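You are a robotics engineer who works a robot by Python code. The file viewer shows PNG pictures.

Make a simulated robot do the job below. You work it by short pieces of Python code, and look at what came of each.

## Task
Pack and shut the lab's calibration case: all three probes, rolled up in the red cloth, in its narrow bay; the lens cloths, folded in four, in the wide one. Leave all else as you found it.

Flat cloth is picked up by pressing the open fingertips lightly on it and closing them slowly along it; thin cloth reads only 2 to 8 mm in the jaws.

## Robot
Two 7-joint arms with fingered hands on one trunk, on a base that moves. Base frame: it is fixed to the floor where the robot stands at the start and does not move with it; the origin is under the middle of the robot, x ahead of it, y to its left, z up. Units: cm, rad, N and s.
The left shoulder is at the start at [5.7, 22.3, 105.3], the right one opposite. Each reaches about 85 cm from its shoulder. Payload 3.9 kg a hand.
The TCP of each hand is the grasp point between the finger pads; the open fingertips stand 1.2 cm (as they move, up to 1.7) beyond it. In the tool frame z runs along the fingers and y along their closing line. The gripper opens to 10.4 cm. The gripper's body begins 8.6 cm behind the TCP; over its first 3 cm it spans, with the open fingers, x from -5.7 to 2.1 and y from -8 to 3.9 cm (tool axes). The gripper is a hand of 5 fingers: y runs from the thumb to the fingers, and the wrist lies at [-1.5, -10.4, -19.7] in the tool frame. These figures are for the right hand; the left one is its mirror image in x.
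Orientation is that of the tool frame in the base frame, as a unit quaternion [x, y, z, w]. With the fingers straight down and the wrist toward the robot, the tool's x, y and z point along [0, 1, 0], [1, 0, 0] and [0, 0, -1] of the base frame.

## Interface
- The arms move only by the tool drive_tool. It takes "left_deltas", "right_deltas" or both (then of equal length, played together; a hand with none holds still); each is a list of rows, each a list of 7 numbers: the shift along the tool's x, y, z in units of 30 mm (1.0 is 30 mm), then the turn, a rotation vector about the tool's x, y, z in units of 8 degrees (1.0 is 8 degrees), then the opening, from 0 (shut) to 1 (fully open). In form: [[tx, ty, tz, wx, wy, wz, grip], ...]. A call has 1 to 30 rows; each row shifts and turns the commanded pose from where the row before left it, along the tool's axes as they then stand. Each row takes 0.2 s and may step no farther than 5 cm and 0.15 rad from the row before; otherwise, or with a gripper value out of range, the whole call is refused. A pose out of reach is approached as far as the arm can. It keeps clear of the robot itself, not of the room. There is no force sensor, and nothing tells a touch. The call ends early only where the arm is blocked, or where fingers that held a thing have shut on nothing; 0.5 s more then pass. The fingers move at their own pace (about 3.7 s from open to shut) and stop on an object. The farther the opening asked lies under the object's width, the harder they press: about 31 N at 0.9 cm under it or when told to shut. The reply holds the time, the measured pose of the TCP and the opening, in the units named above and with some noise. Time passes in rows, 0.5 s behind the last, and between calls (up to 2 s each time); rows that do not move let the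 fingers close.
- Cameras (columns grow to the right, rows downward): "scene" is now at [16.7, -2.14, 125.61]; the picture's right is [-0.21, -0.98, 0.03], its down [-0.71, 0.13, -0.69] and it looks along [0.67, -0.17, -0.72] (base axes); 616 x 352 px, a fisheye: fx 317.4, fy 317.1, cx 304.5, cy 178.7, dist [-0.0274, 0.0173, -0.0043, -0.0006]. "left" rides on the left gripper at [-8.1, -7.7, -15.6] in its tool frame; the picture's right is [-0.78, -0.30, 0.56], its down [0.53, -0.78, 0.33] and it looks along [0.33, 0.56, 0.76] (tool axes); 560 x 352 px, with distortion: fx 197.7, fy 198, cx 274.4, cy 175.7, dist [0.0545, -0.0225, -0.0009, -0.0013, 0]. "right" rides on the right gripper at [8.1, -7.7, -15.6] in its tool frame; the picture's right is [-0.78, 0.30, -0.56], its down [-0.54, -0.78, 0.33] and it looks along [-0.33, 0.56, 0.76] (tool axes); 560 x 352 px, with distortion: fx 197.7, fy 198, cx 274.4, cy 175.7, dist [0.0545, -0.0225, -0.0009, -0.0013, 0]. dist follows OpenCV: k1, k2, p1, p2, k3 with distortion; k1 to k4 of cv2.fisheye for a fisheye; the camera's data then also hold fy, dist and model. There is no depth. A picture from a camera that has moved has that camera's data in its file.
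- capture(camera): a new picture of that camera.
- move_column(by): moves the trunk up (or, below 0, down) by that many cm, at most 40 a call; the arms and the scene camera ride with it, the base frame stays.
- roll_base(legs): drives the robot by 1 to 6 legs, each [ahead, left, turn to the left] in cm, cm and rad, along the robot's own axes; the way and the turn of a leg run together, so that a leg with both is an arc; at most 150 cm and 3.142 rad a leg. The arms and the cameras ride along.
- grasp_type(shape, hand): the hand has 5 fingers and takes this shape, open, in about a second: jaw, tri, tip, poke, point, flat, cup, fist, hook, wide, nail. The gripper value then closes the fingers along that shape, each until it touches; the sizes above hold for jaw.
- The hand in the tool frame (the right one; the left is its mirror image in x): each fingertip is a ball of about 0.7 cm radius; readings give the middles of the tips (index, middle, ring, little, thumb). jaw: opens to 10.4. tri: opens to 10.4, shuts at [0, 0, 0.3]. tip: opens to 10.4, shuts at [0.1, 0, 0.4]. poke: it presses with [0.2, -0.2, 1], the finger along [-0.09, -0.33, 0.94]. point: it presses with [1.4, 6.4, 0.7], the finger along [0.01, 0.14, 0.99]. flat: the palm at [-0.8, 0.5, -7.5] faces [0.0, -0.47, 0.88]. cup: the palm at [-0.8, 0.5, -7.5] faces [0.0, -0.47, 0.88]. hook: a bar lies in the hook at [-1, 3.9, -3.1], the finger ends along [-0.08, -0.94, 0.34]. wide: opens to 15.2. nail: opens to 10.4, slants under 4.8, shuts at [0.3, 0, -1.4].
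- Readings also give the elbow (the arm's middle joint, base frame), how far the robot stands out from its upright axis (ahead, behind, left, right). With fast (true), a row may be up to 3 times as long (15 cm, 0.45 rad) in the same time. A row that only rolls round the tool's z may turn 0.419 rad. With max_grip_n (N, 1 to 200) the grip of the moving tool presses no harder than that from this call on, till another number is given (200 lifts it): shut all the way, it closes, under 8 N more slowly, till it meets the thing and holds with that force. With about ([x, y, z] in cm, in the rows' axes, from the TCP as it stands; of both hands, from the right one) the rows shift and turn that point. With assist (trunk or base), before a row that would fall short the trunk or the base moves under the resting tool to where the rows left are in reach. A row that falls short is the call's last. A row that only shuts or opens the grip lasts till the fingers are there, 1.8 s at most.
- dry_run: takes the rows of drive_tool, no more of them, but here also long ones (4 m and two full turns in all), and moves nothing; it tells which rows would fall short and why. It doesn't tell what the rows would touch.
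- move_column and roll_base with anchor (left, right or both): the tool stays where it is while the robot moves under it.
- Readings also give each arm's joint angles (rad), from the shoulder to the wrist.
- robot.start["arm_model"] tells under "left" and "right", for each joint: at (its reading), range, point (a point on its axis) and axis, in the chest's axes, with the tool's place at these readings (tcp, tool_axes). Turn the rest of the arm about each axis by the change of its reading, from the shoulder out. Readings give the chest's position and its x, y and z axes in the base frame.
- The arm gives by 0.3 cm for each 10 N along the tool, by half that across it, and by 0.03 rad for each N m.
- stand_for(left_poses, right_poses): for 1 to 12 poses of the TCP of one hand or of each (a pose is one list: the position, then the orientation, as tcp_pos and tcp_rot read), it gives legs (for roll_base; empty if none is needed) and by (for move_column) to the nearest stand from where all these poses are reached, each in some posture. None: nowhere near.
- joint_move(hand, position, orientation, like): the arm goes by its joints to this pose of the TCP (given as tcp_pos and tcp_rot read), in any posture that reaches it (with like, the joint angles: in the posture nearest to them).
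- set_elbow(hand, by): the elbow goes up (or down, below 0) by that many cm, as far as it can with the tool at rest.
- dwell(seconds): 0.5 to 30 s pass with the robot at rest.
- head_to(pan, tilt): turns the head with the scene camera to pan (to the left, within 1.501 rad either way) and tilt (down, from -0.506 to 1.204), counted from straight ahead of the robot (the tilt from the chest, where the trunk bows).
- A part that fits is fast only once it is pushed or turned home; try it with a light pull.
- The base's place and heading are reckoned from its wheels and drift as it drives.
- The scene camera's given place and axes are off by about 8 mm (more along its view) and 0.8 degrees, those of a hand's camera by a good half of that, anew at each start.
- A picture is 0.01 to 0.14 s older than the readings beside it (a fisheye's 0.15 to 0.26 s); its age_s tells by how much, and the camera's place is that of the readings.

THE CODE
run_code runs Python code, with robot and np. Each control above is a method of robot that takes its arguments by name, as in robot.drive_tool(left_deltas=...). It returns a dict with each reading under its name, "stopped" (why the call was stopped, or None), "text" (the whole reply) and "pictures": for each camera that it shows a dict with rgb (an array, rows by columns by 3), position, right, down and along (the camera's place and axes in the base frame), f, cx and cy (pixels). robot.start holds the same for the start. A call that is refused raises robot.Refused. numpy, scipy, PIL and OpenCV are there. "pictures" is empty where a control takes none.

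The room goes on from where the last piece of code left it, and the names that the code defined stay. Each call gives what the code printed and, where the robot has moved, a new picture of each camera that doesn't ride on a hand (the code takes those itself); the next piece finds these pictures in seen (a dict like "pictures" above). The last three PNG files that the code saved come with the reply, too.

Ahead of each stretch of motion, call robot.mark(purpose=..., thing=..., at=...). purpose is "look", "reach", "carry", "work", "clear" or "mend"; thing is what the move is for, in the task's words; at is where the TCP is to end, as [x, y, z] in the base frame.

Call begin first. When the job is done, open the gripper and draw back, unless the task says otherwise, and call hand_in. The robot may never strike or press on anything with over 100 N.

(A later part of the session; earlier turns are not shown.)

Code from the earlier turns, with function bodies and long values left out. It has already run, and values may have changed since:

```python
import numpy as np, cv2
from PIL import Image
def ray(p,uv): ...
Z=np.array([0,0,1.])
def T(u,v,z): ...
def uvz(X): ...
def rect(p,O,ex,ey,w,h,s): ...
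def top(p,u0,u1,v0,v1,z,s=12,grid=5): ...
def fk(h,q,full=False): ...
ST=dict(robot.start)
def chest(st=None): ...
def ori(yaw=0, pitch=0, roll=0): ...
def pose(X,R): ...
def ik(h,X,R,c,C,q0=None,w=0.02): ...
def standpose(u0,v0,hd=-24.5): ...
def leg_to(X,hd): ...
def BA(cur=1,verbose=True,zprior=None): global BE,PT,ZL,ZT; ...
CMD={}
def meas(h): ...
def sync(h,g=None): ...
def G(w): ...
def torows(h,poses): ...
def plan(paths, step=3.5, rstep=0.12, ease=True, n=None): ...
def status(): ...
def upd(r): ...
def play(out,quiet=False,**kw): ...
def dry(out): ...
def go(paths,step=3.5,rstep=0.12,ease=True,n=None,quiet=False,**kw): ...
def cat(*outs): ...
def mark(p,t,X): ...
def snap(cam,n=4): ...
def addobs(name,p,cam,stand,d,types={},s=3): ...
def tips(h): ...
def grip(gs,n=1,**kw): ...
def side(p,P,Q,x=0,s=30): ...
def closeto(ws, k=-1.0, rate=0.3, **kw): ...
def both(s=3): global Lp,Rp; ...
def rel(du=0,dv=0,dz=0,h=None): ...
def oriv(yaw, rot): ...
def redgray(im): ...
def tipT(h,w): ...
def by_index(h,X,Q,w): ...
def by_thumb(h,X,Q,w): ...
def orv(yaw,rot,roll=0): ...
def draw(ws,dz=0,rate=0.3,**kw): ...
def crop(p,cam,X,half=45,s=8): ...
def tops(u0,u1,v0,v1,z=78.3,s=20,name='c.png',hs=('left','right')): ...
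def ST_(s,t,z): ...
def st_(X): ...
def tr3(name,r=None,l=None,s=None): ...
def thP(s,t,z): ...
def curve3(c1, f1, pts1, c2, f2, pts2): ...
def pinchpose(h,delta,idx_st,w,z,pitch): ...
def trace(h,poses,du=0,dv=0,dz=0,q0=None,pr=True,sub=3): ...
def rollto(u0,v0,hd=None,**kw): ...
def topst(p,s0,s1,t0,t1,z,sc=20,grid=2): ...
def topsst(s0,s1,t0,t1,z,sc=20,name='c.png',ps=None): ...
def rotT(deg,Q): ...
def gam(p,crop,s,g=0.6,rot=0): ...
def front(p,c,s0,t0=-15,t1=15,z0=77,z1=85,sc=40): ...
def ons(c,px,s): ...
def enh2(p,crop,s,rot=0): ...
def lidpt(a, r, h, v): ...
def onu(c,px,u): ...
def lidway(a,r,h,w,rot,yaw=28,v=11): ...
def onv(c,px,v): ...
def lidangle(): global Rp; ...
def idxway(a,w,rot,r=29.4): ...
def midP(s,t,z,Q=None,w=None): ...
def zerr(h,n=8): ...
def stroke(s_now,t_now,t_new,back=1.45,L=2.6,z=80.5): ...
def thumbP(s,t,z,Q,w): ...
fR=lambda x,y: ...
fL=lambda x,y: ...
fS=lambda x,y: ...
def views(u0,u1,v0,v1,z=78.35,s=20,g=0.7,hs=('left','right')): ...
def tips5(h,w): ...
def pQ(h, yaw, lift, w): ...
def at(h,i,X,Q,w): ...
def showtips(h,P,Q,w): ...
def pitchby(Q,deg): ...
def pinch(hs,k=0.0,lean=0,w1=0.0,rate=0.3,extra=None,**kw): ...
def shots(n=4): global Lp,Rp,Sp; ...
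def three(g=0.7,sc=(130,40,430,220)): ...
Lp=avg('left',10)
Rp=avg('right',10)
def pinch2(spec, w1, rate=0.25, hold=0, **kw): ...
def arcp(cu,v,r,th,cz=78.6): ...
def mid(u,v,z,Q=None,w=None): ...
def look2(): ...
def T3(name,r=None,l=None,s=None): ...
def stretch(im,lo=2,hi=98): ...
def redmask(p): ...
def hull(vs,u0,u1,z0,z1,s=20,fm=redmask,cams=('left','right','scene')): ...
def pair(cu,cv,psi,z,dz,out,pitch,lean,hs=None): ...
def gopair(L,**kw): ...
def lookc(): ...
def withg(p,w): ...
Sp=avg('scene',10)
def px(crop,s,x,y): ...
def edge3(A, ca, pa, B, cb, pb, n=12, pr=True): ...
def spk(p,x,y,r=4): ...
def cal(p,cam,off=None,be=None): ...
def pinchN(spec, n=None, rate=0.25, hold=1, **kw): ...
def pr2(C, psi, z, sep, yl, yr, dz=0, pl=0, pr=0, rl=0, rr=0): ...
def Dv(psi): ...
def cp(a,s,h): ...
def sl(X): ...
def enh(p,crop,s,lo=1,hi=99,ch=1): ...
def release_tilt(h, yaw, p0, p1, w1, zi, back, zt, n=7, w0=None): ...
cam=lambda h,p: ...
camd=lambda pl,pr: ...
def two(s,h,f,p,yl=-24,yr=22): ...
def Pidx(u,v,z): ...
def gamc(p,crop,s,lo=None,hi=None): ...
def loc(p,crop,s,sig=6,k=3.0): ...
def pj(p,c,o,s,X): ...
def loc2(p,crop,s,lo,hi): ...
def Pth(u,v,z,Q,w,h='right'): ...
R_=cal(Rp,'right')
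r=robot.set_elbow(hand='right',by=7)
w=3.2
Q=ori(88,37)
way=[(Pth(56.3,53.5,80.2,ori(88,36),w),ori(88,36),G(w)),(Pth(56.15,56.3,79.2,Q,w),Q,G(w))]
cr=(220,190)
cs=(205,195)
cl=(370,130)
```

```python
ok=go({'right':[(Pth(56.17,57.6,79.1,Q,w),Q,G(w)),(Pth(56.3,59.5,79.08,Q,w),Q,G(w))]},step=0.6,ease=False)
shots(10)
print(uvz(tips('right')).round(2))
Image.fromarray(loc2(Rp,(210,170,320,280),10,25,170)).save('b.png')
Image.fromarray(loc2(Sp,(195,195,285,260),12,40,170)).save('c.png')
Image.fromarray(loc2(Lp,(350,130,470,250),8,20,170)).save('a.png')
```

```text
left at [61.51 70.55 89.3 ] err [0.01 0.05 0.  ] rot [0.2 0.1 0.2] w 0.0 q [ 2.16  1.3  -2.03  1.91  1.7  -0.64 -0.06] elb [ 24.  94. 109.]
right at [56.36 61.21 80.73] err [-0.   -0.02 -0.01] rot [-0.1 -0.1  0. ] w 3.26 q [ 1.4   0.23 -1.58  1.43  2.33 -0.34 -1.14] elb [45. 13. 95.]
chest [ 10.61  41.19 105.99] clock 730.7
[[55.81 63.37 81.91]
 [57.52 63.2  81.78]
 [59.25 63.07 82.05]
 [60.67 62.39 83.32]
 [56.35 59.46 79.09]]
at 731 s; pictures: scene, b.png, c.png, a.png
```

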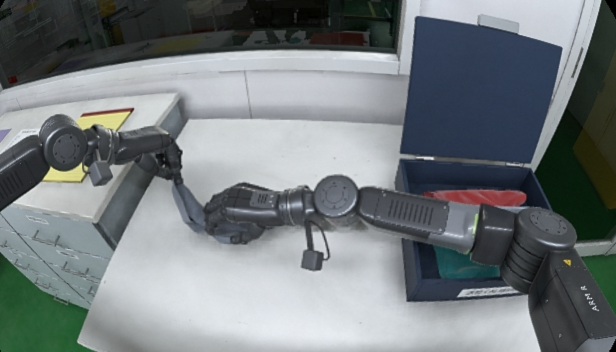

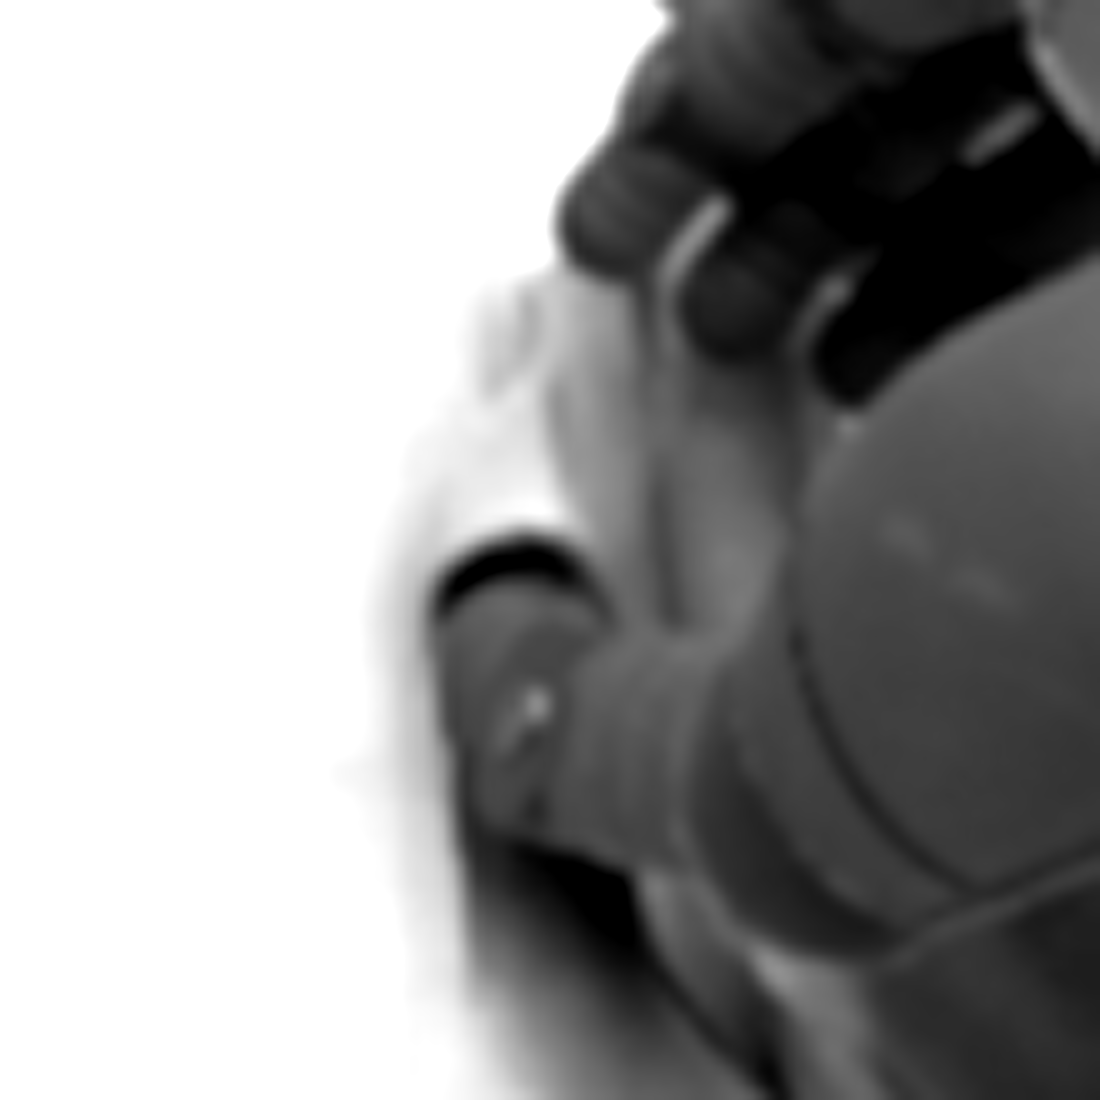

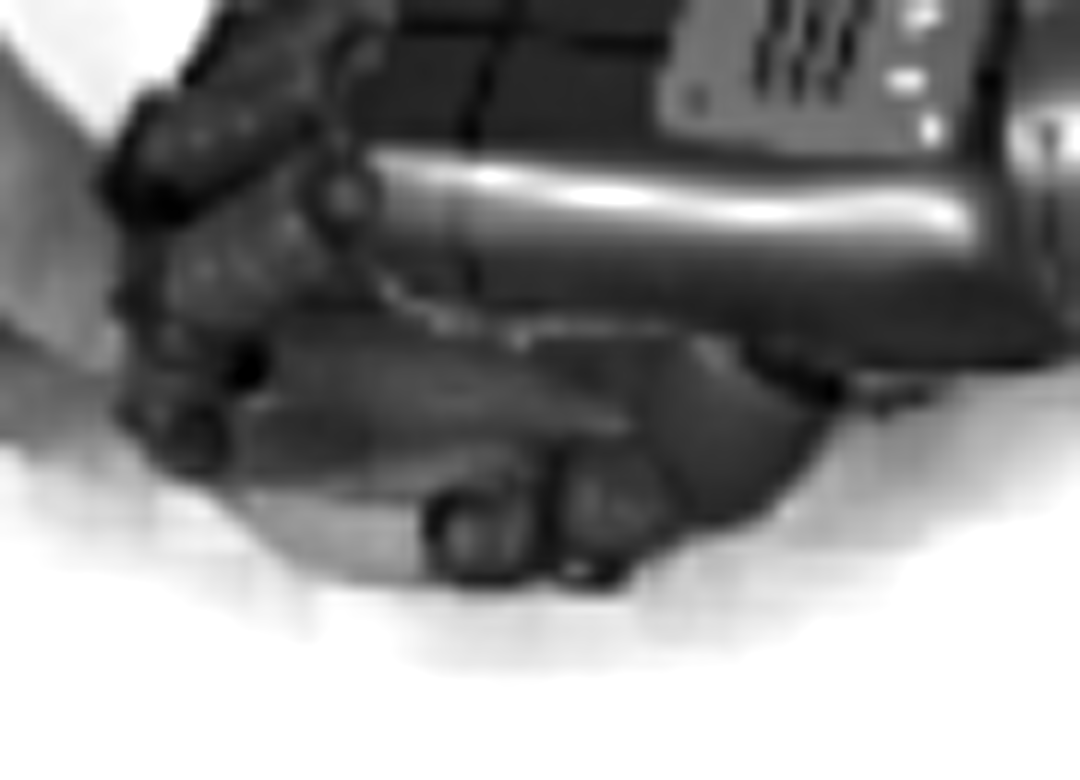

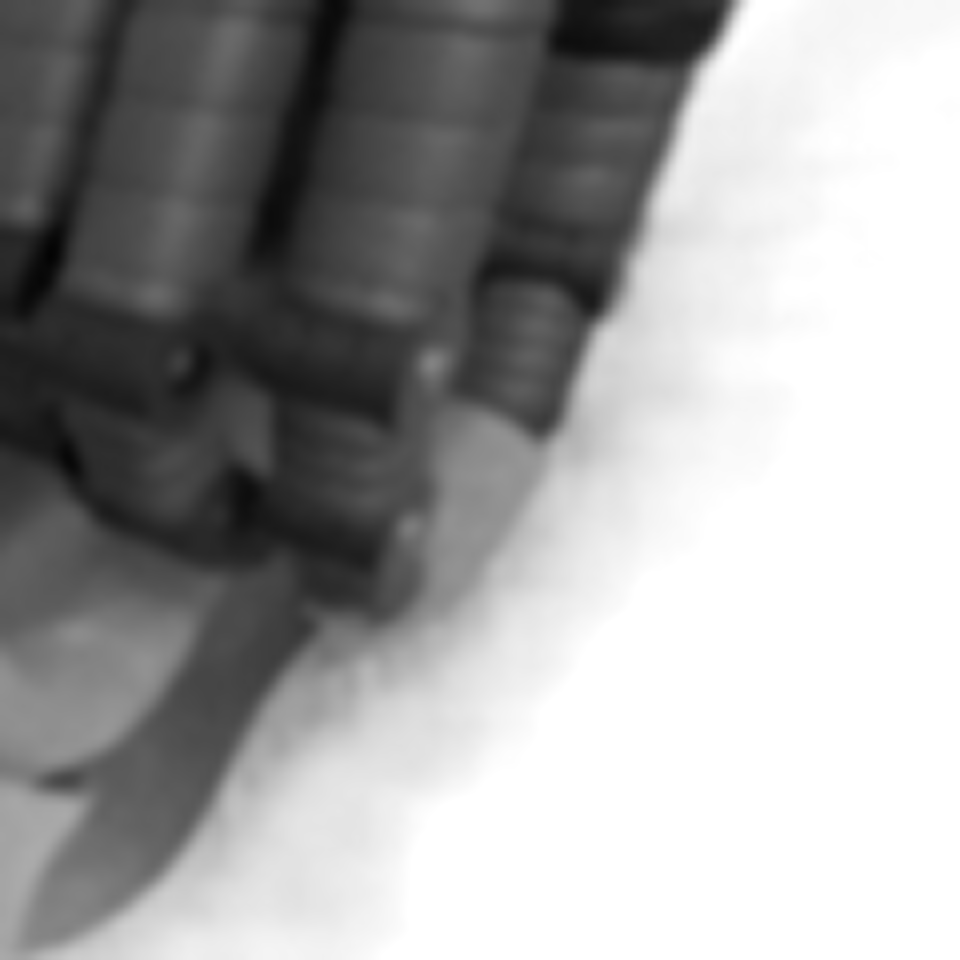

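```python
X0=T(56.35,59.5,79.1)
rows=[]; n=6
for i in range(1,n+1):
    f=i/n; Qi=ori(88-13*f,37-32*f); wi=3.2-0.4*f
    rows.append((at('right',4,X0+Z*0.05*f,Qi,wi),Qi,G(wi)))
Qi=rows[-1][1]; showtips('right',rows[-1][0],Qi,2.8)
Xi=rows[-1][0]+Qi@tips5('right',2.8)[0]
# press the fingers a little lower, thumb level unchanged
Q2=ori(75,0); P2=at('right',4,X0+Z*0.05,Q2,2.8); showtips('right',P2,Q2,2.8)
rows.append((P2,Q2,G(2.8)))
print(camd(CMD['left'],rows[-1]))
ok=play({'right':rows},quiet=True); print(uvz(tips('right')).round(2))
ok=pinchN({'right':(1,1.2,0.0)},rate=0.32,hold=1)
shots(10)
print(uvz(tips('right')).round(2))
Image.fromarray(loc2(Rp,(210,160,320,270),10,20,170)).save('b.png')
Image.fromarray(loc2(Sp,(185,195,275,260),12,40,170)).save('c.png')
Image.fromarray(loc2(Lp,(350,130,470,250),8,20,170)).save('a.png')
```

```text
right [56.91 61.57 79.62] [[56.9, 63.8, 79.4], [58.5, 63.4, 79.4], [60.1, 62.9, 79.8], [61.6, 62.7, 81.0], [56.4, 59.5, 79.1]]
right [56.91 61.61 79.43] [[56.9, 63.8, 79.0], [58.5, 63.4, 79.0], [60.1, 63.0, 79.4], [61.6, 62.8, 80.6], [56.4, 59.5, 79.1]]
15.9
[[56.92 63.81 79.16]
 [58.59 63.4  79.08]
 [60.17 62.94 79.52]
 [61.7  62.72 80.72]
 [56.37 59.52 79.27]]
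left at [61.5  70.55 89.31] err [0.   0.05 0.01] rot [0.2 0.1 0.2] w 0.0 q [ 2.16  1.29 -2.03  1.91  1.7  -0.64 -0.06] elb [ 24.  94. 109.]
right at [57.11 62.38 79.53] err [-0.01  0.    0.1 ] rot [ 0.  -0.1 -0. ] w 1.36 q [ 1.96 -0.15 -2.09  1.27  2.02 -0.48 -0.05] elb [ 46.  26. 112.]
chest [ 10.6   41.24 105.9 ] clock 734.3
[[56.83 63.68 79.19]
 [58.45 63.27 79.34]
 [60.01 62.63 79.38]
 [61.49 62.49 80.7 ]
 [56.75 62.12 79.63]]
at 734 s; pictures: scene, b.png, c.png, a.png
```

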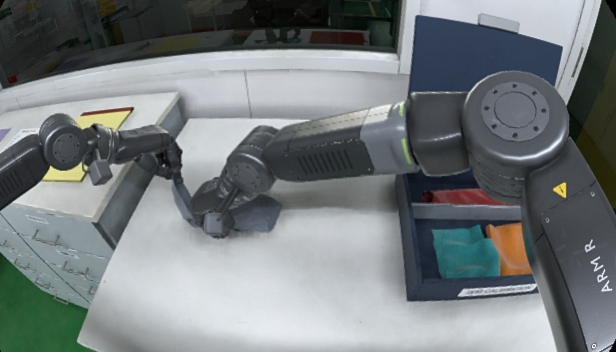

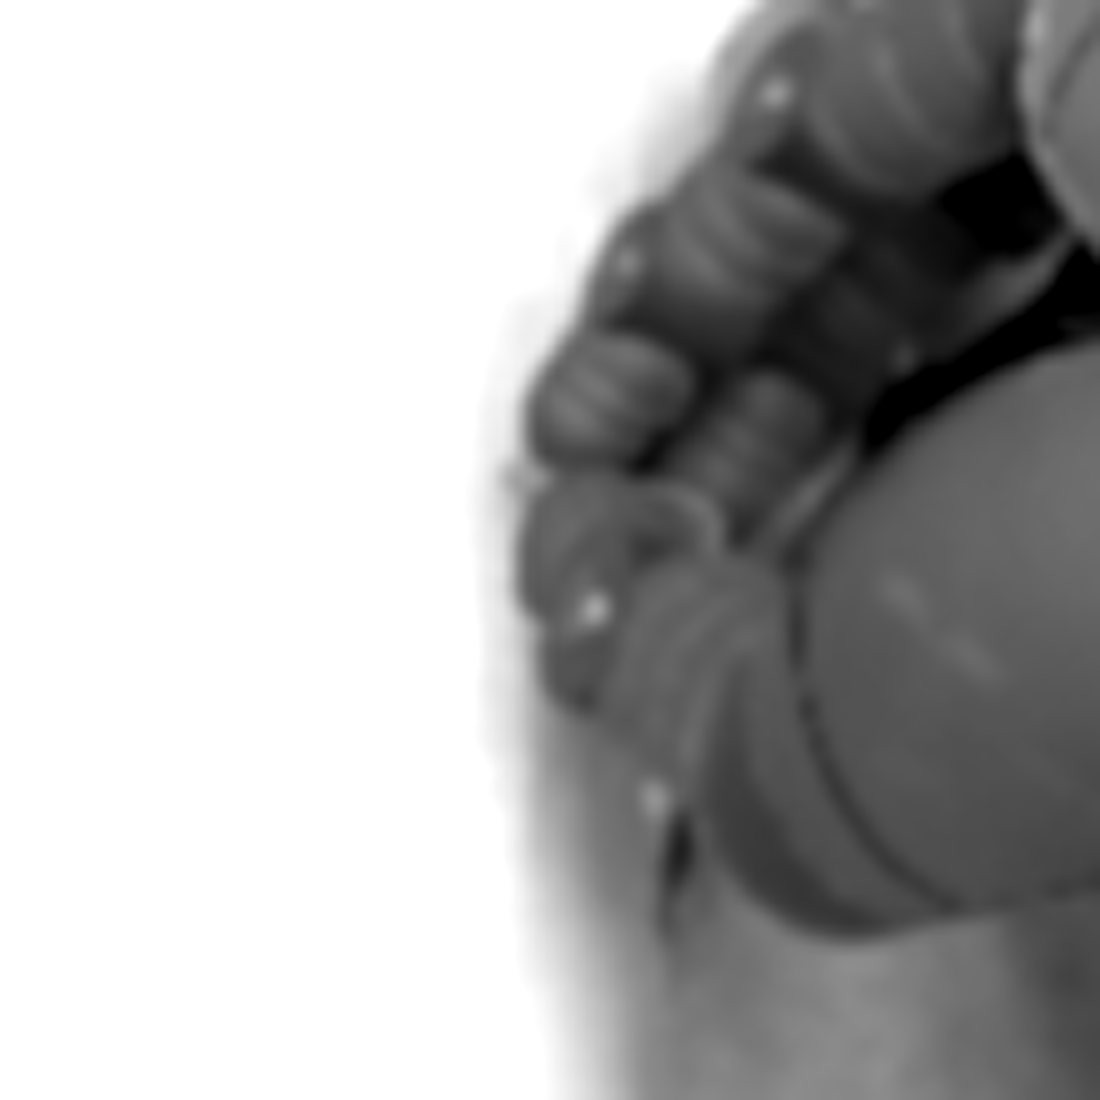

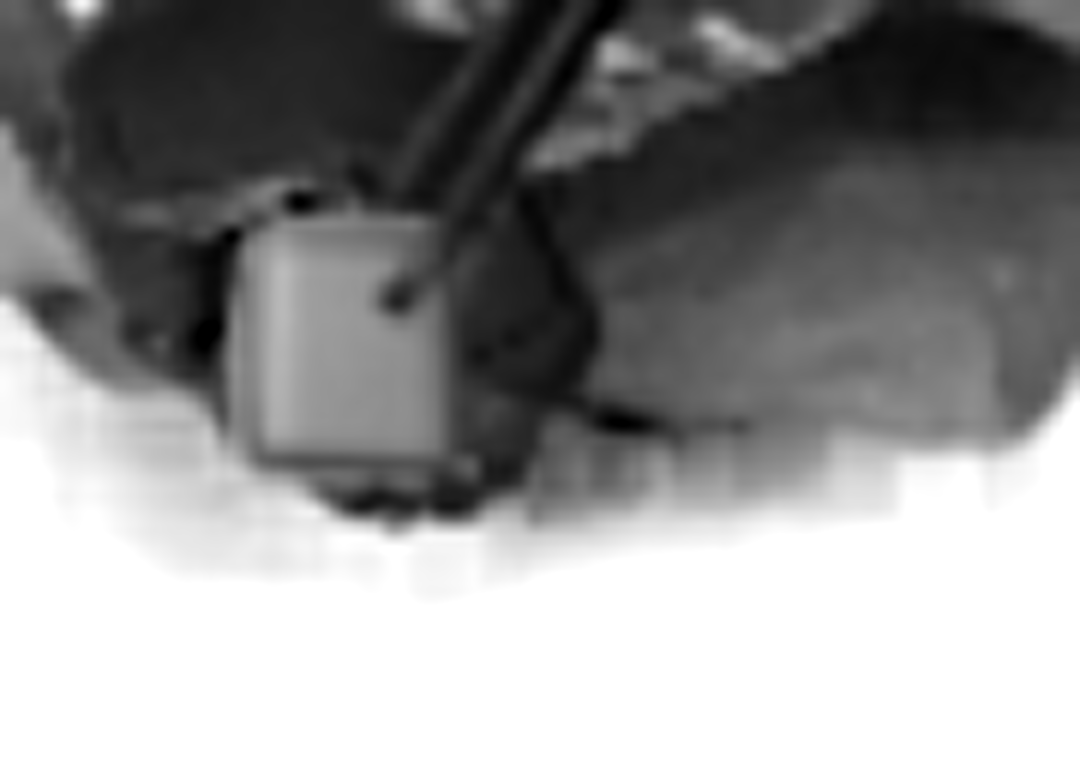

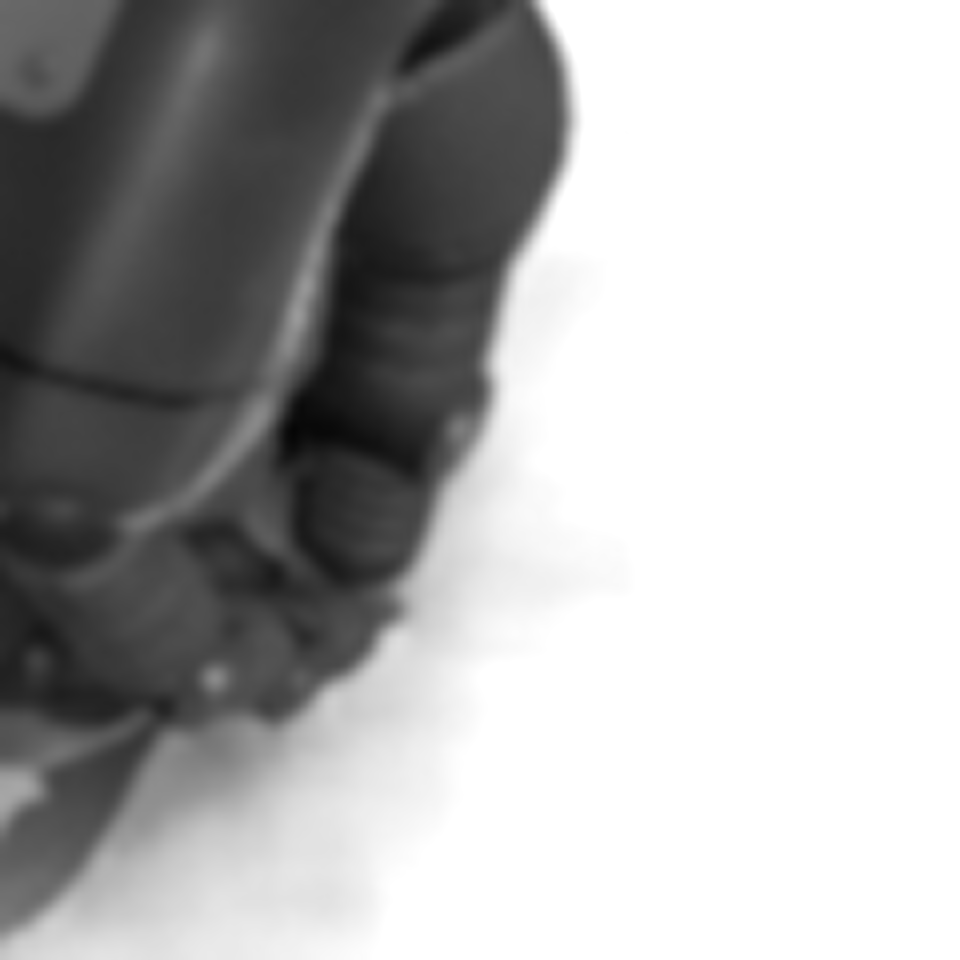

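```python
shots(16)
print(ST['right_fingertips'])
Image.fromarray(gamc(Rp,(240,170,320,260),13,15,150)).save('b.png')
Image.fromarray(gamc(Lp,(345,165,425,245),13,15,150)).save('a.png')
Image.fromarray(gamc(Sp,(160,160,300,260),8,20,200)).save('c.png')
```

```text
[[0.61, 1.18, 0.34], [-1.06, 1.2, 0.19], [-2.73, 0.99, 0.16], [-4.2, 1.24, -1.16], [0.28, -0.35, -0.1]]
at 734 s; pictures: b.png, a.png, c.png
```

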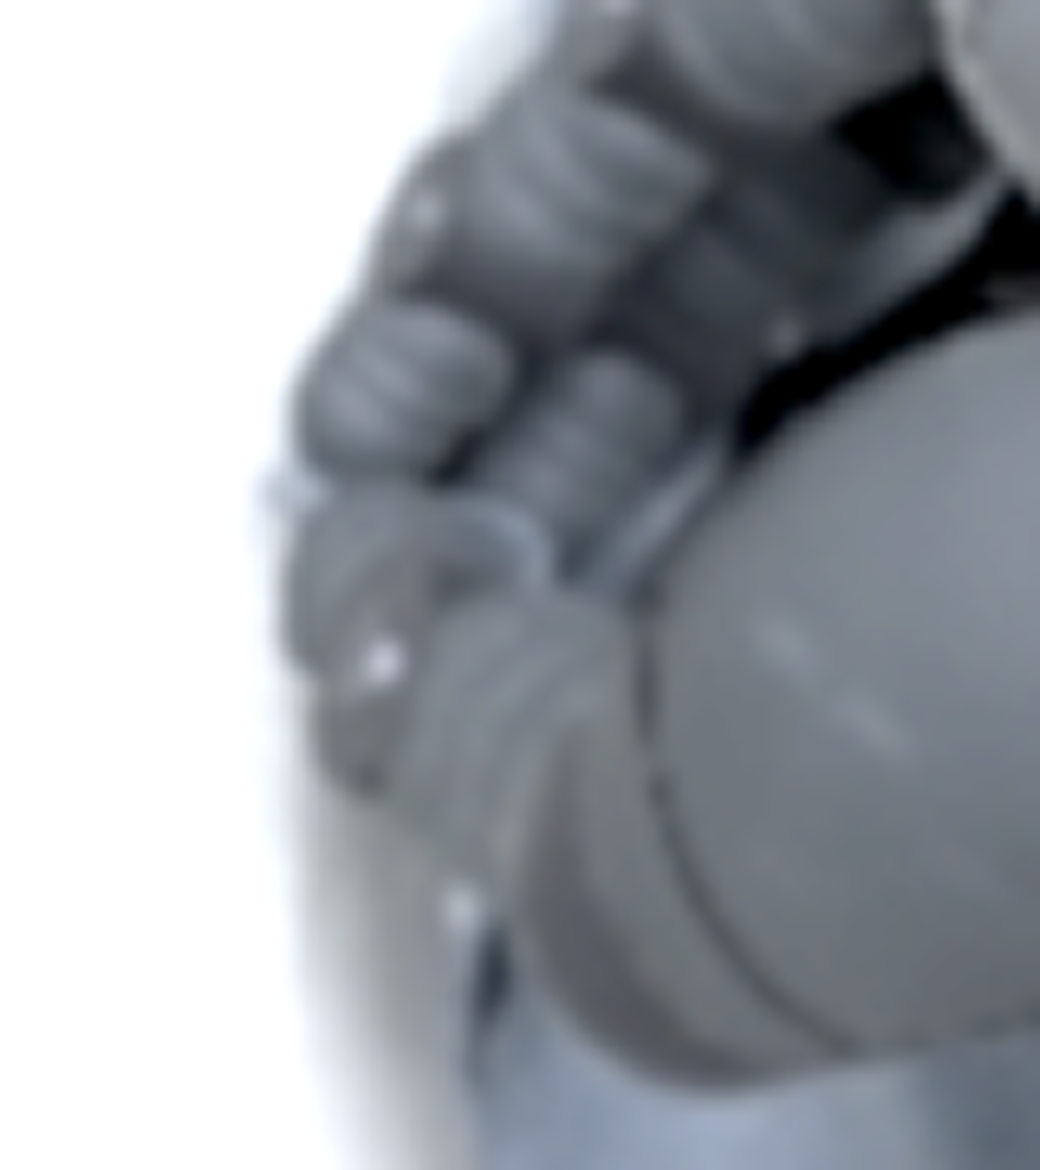

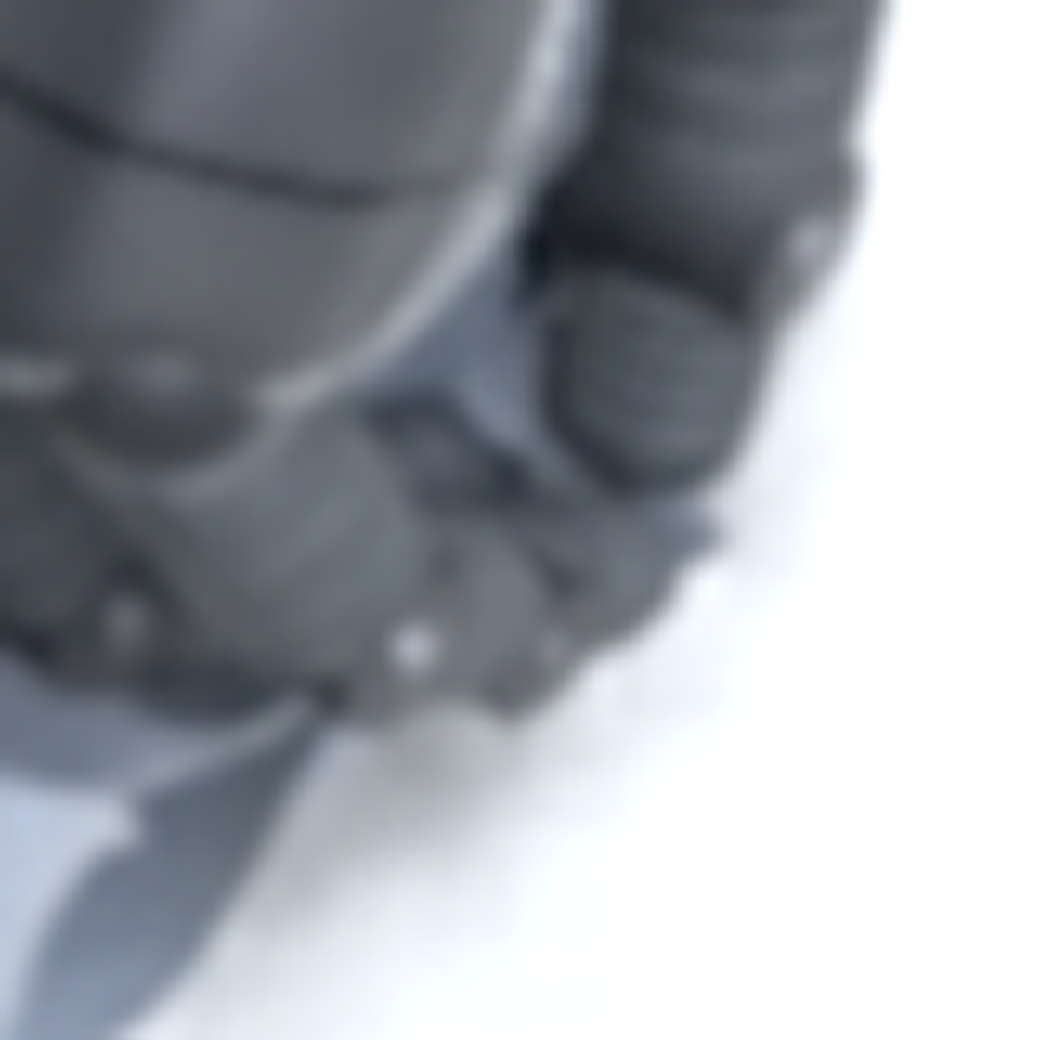

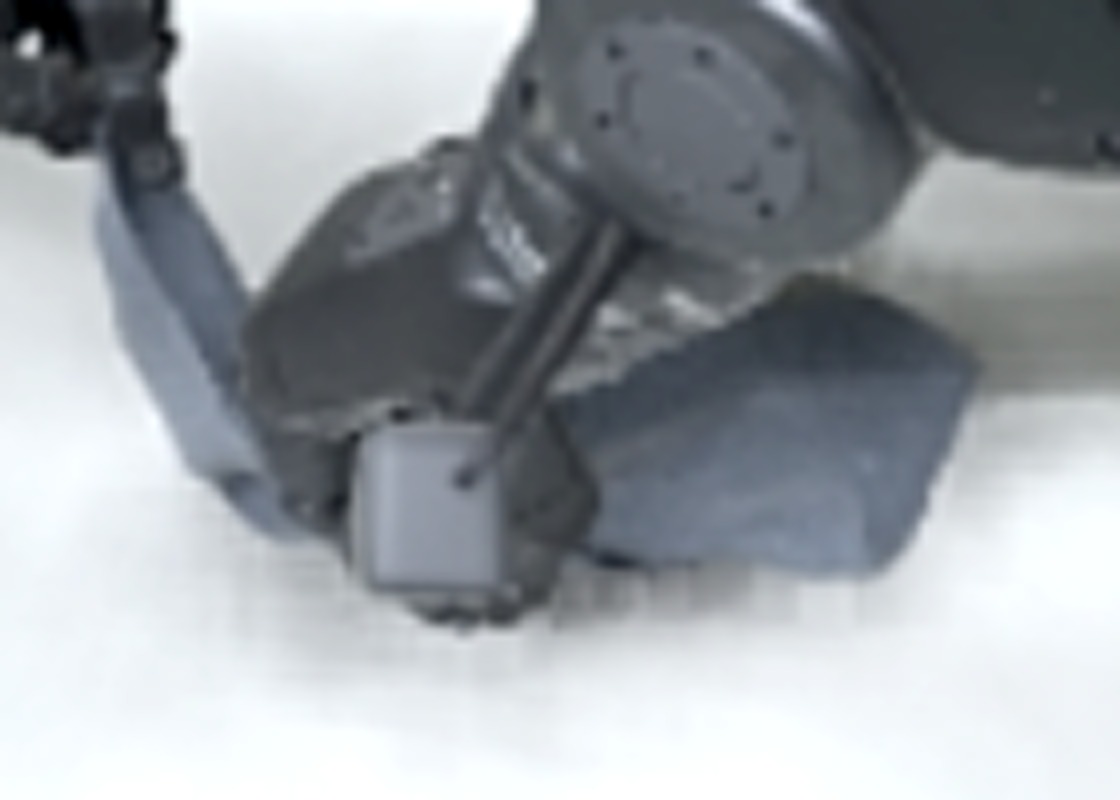

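```python
P,Q,g=CMD['right']
ok=go({'right':[(P+T(0,-0.2,1.5),ori(76,5),G(0)),(P+T(-1,-3,4.5),ori(78,12),G(0))]},step=1.0,max_grip_n=15)
shots(12)
print(ST['right_fingertips'])
Image.fromarray(gamc(Rp,(190,130,350,290),7,15,190)).save('b.png')
Image.fromarray(gamc(Lp,(320,90,480,250),7,15,190)).save('a.png')
Image.fromarray(gamc(Sp,(160,160,300,260),8,20,200)).save('c.png')
```

```text
left at [61.52 70.58 89.28] err [ 0.02  0.08 -0.02] rot [0.2 0.1 0.2] w 0.0 q [ 2.16  1.3  -2.03  1.91  1.7  -0.64 -0.06] elb [ 24.  94. 109.]
right at [56.07 59.38 83.92] err [-0.05  0.   -0.01] rot [-0.   0.1 -0.2] w 0.74 q [ 1.96  0.1  -1.98  1.55  1.8  -0.34  0.02] elb [ 47.  18. 112.]
chest [ 10.62  41.22 105.95] clock 736.5
[[0.73, 0.71, 0.24], [-1.07, 0.91, 0.24], [-2.74, 0.56, 0.11], [-4.28, 0.74, -1.23], [0.12, 0.04, -0.11]]
at 736 s; pictures: scene, b.png, a.png, c.png
```

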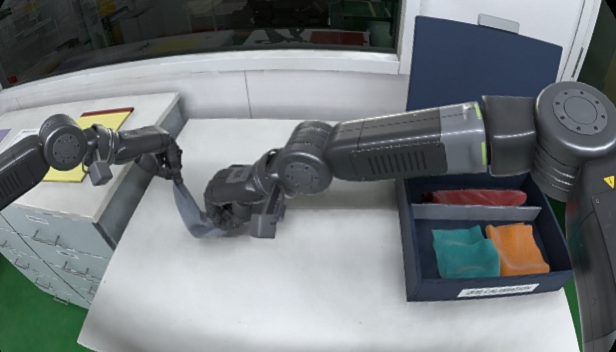

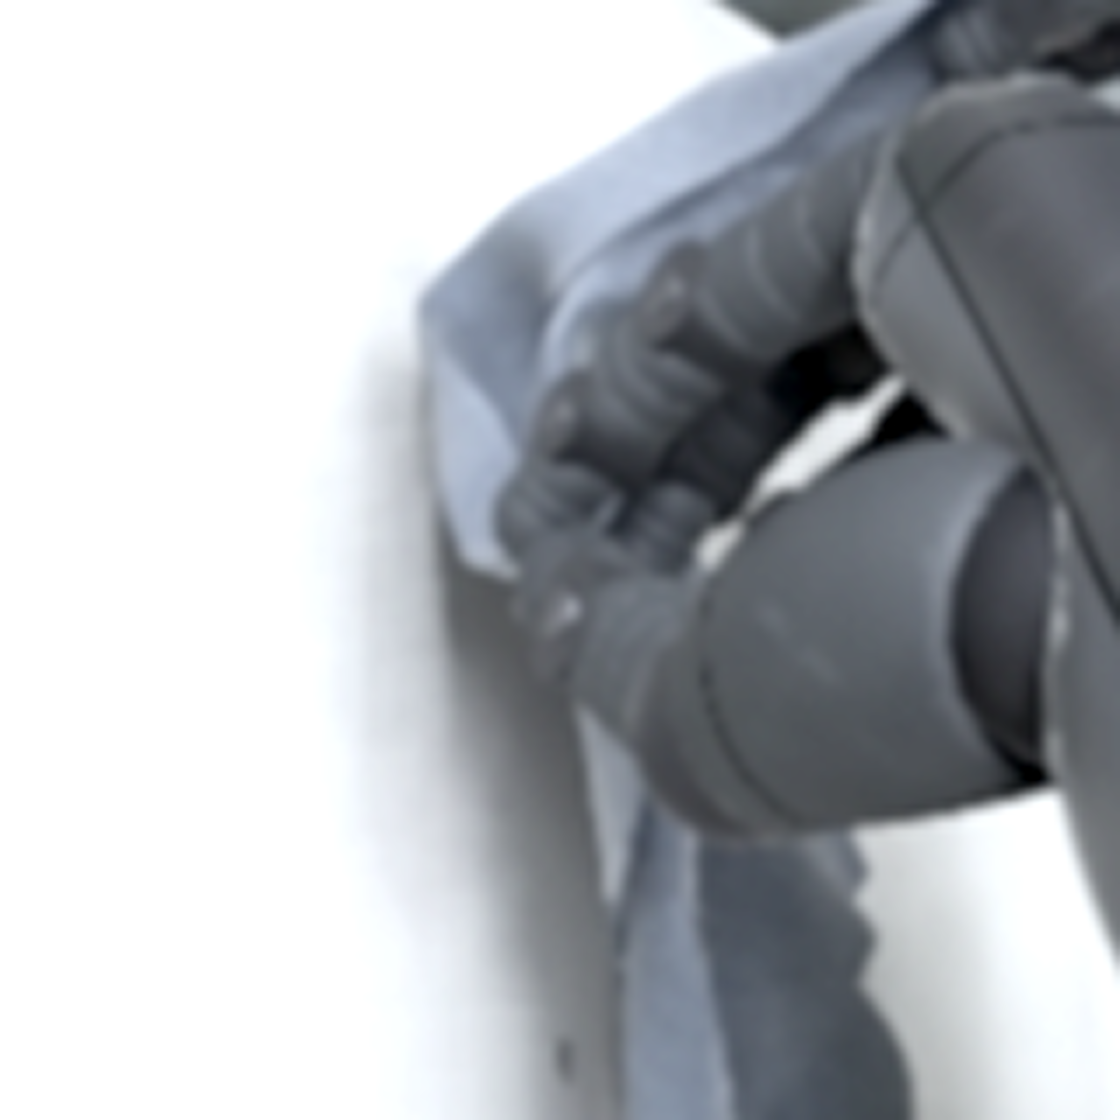

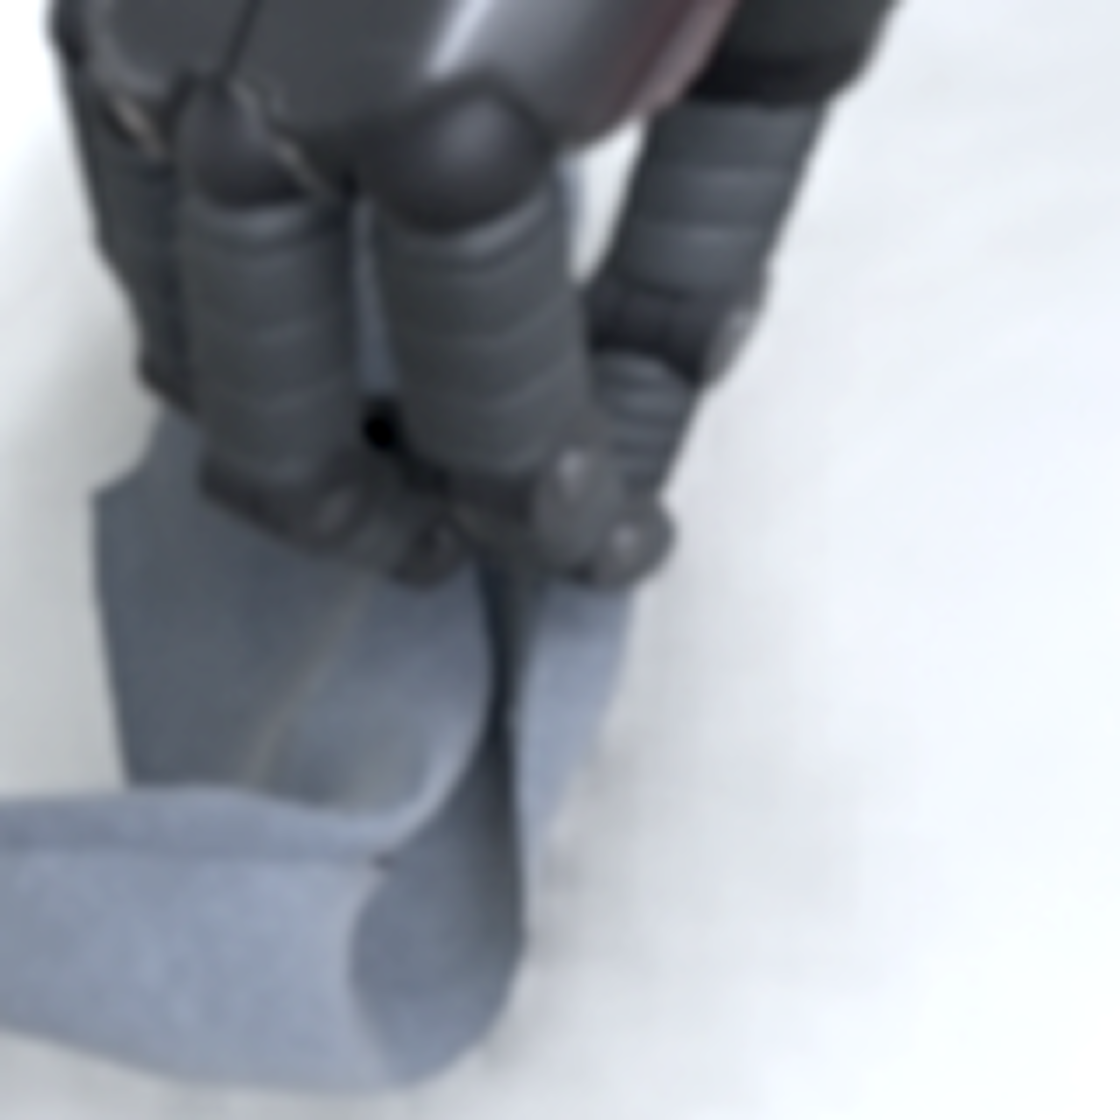

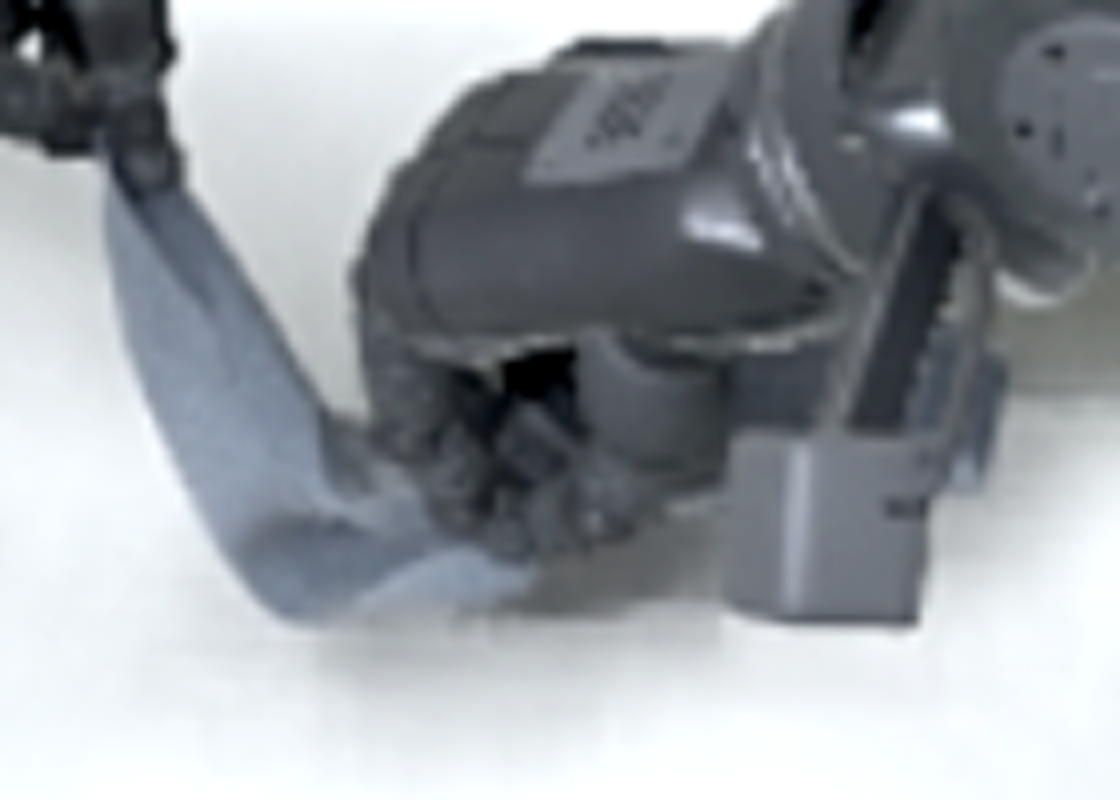

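```python
c_now,C_now=chest()
w=3.6; Q=pQ('right',18,0,w)
wl=[(T(61.8,72,90),ori(-45,12),None),(T(62,73.3,90.5),ori(-55,12),None)]
wr=[(T(56,59.5,84),ori(48,8),G(2)),(T(56.3,60,83),Q,G(w))]
print(trace('left',[tuple(CMD['left'][:2])]+[p[:2] for p in wl],pr=False),trace('right',[tuple(CMD['right'][:2])]+[p[:2] for p in wr]+[(T(57,64,79),Q)],pr=True),[camd(a,b) for a,b in zip(wl,wr)],camd(wl[-1],(T(57,64,79),Q)))
mark('mend','grey lens cloth',T(57,63.5,79))
ok=go({'left':wl,'right':wr},step=2.0,rstep=0.13)
shots(4); shots(12)
Image.fromarray(gamc(Rp,(170,80,350,280),6,15,190)).save('b.png')
Image.fromarray(gamc(Lp,(300,70,500,270),5,15,190)).save('a.png')
```

```text
right [56. 59. 84.] [ 1.95  0.1  -1.97  1.54  1.81 -0.35 -0.  ] err 0.00
   right [56. 60. 84.] [ 1.91  0.04 -1.86  1.68  0.98 -0.79  1.16] err 0.00
   right [56. 60. 83.] [ 1.91 -0.15 -1.84  1.53  1.06 -1.19  1.56] err 0.00
   right [57. 64. 79.] [ 1.82 -0.29 -1.89  1.32  1.03 -1.14  1.53] err 0.00
(np.float64(0.0), np.float64(0.54)) (np.float64(0.01), np.float64(0.11)) [17.8, 13.9] 13.0
left at [62.   73.36 90.52] err [0.   0.06 0.02] rot [-0.1  0.  -0. ] w 0.0 q [ 2.04  1.26 -1.87  1.62  2.26 -0.89 -0.84] elb [ 26.  94. 108.]
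right at [56.34 60.05 83.02] err [0.04 0.05 0.02] rot [-0.2  0.2 -0.1] w 3.51 q [ 1.79 -0.13 -1.71  1.53  0.96 -1.32  1.48] elb [ 47.  25. 107.]
chest [ 10.68  41.29 105.85] clock 738.9
at 739 s; pictures: scene, b.png, a.png
```

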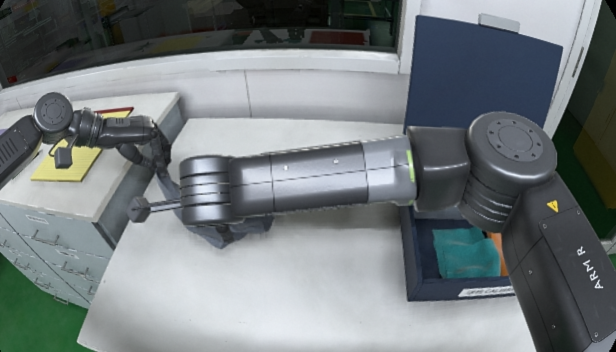

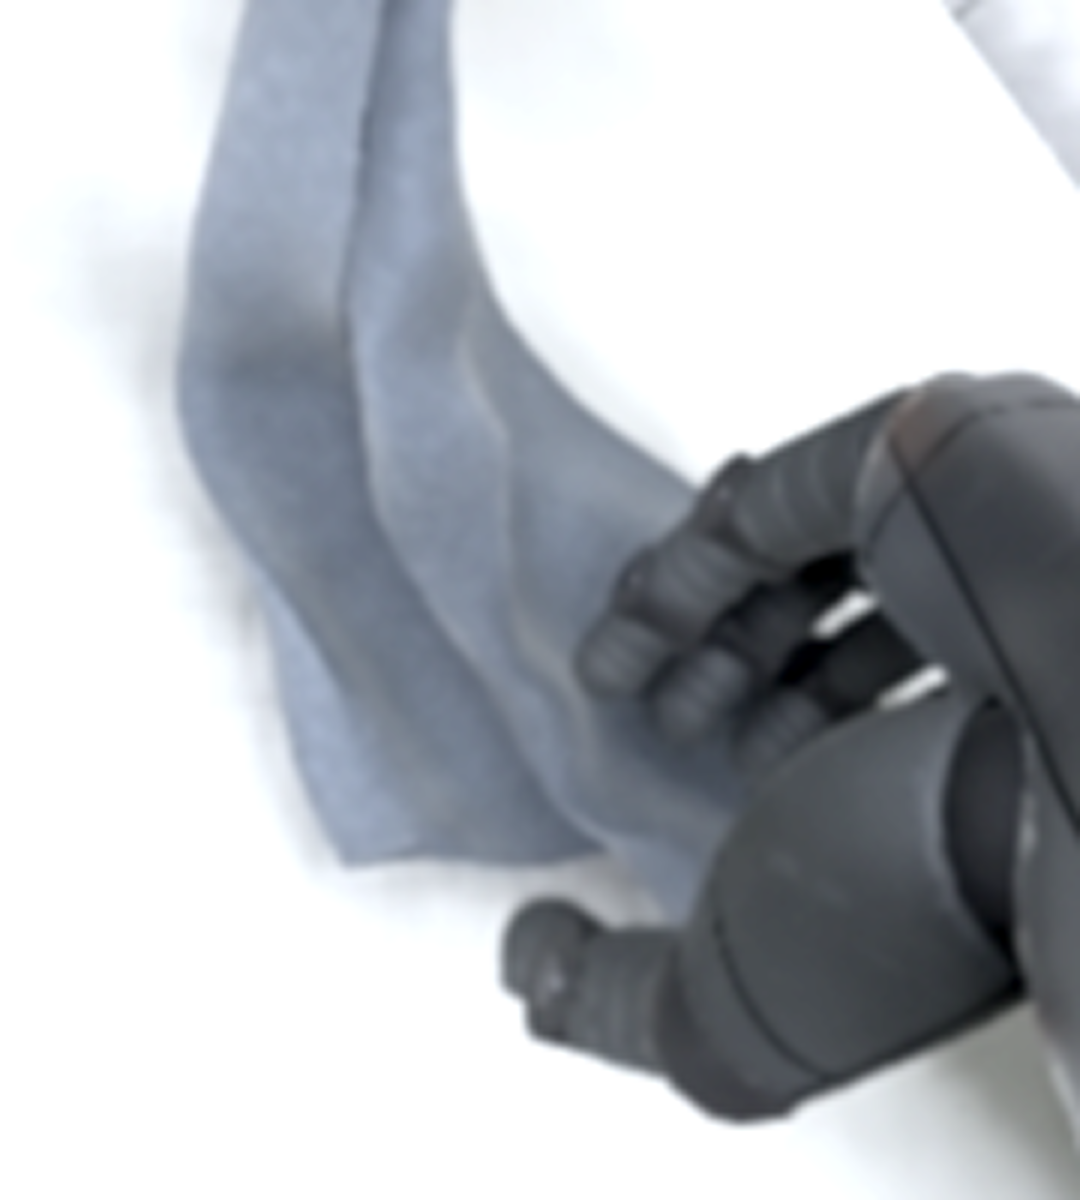

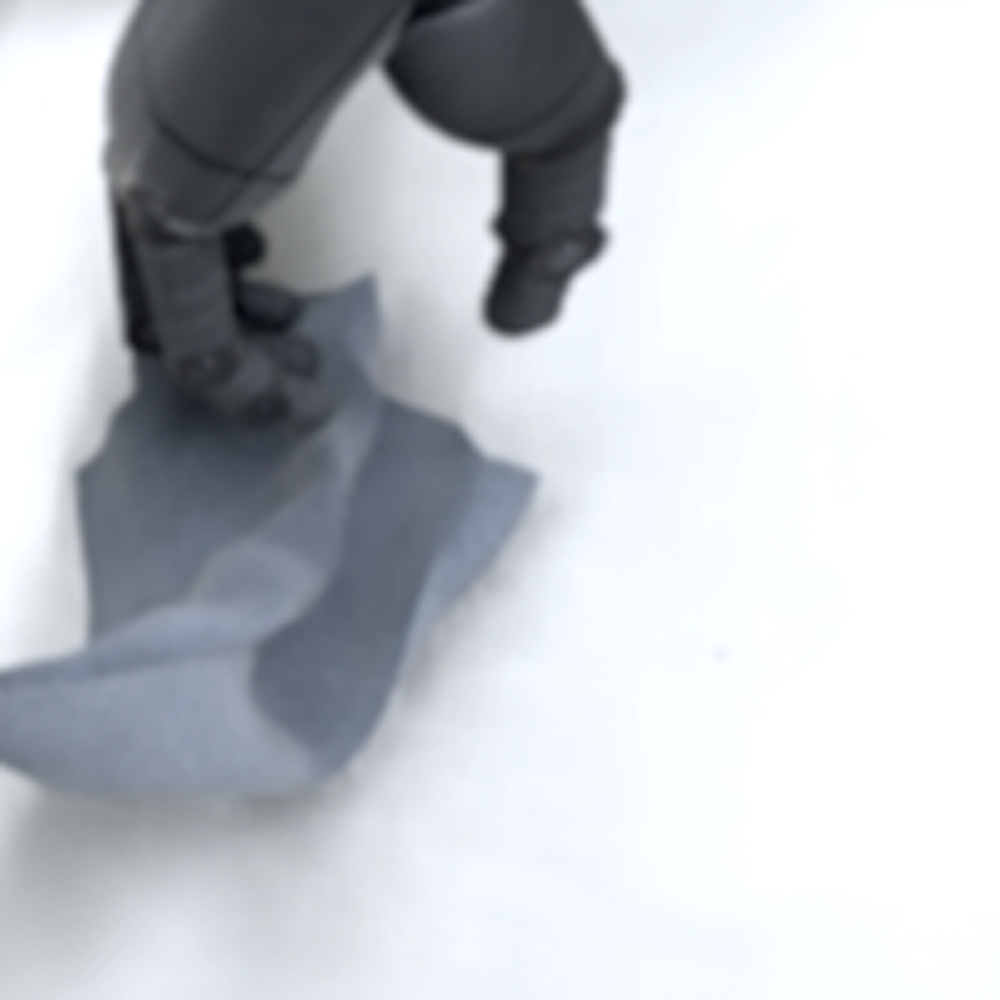

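```python
import inspect
status()
```

```text
left at [62.   73.36 90.52] err [0.   0.06 0.02] rot [-0.1  0.  -0. ] w 0.0 q [ 2.04  1.26 -1.87  1.62  2.26 -0.89 -0.84] elb [ 26.  94. 108.]
right at [56.34 60.05 83.02] err [0.04 0.05 0.02] rot [-0.2  0.2 -0.1] w 3.51 q [ 1.79 -0.13 -1.71  1.53  0.96 -1.32  1.48] elb [ 47.  25. 107.]
chest [ 10.68  41.29 105.85] clock 738.9
at 739 s; pictures: none, as the robot has not moved
```

```python
shots(6)
Image.fromarray(gam(Lp,(0,0,560,352),2,0.7)).save('a.png')
Image.fromarray(gam(Rp,(0,0,560,352),2,0.7)).save('b.png')
Image.fromarray(gam(Sp,(0,0,616,352),2,0.7)).save('c.png')
```

```text
at 739 s; pictures: a.png, b.png, c.png
```

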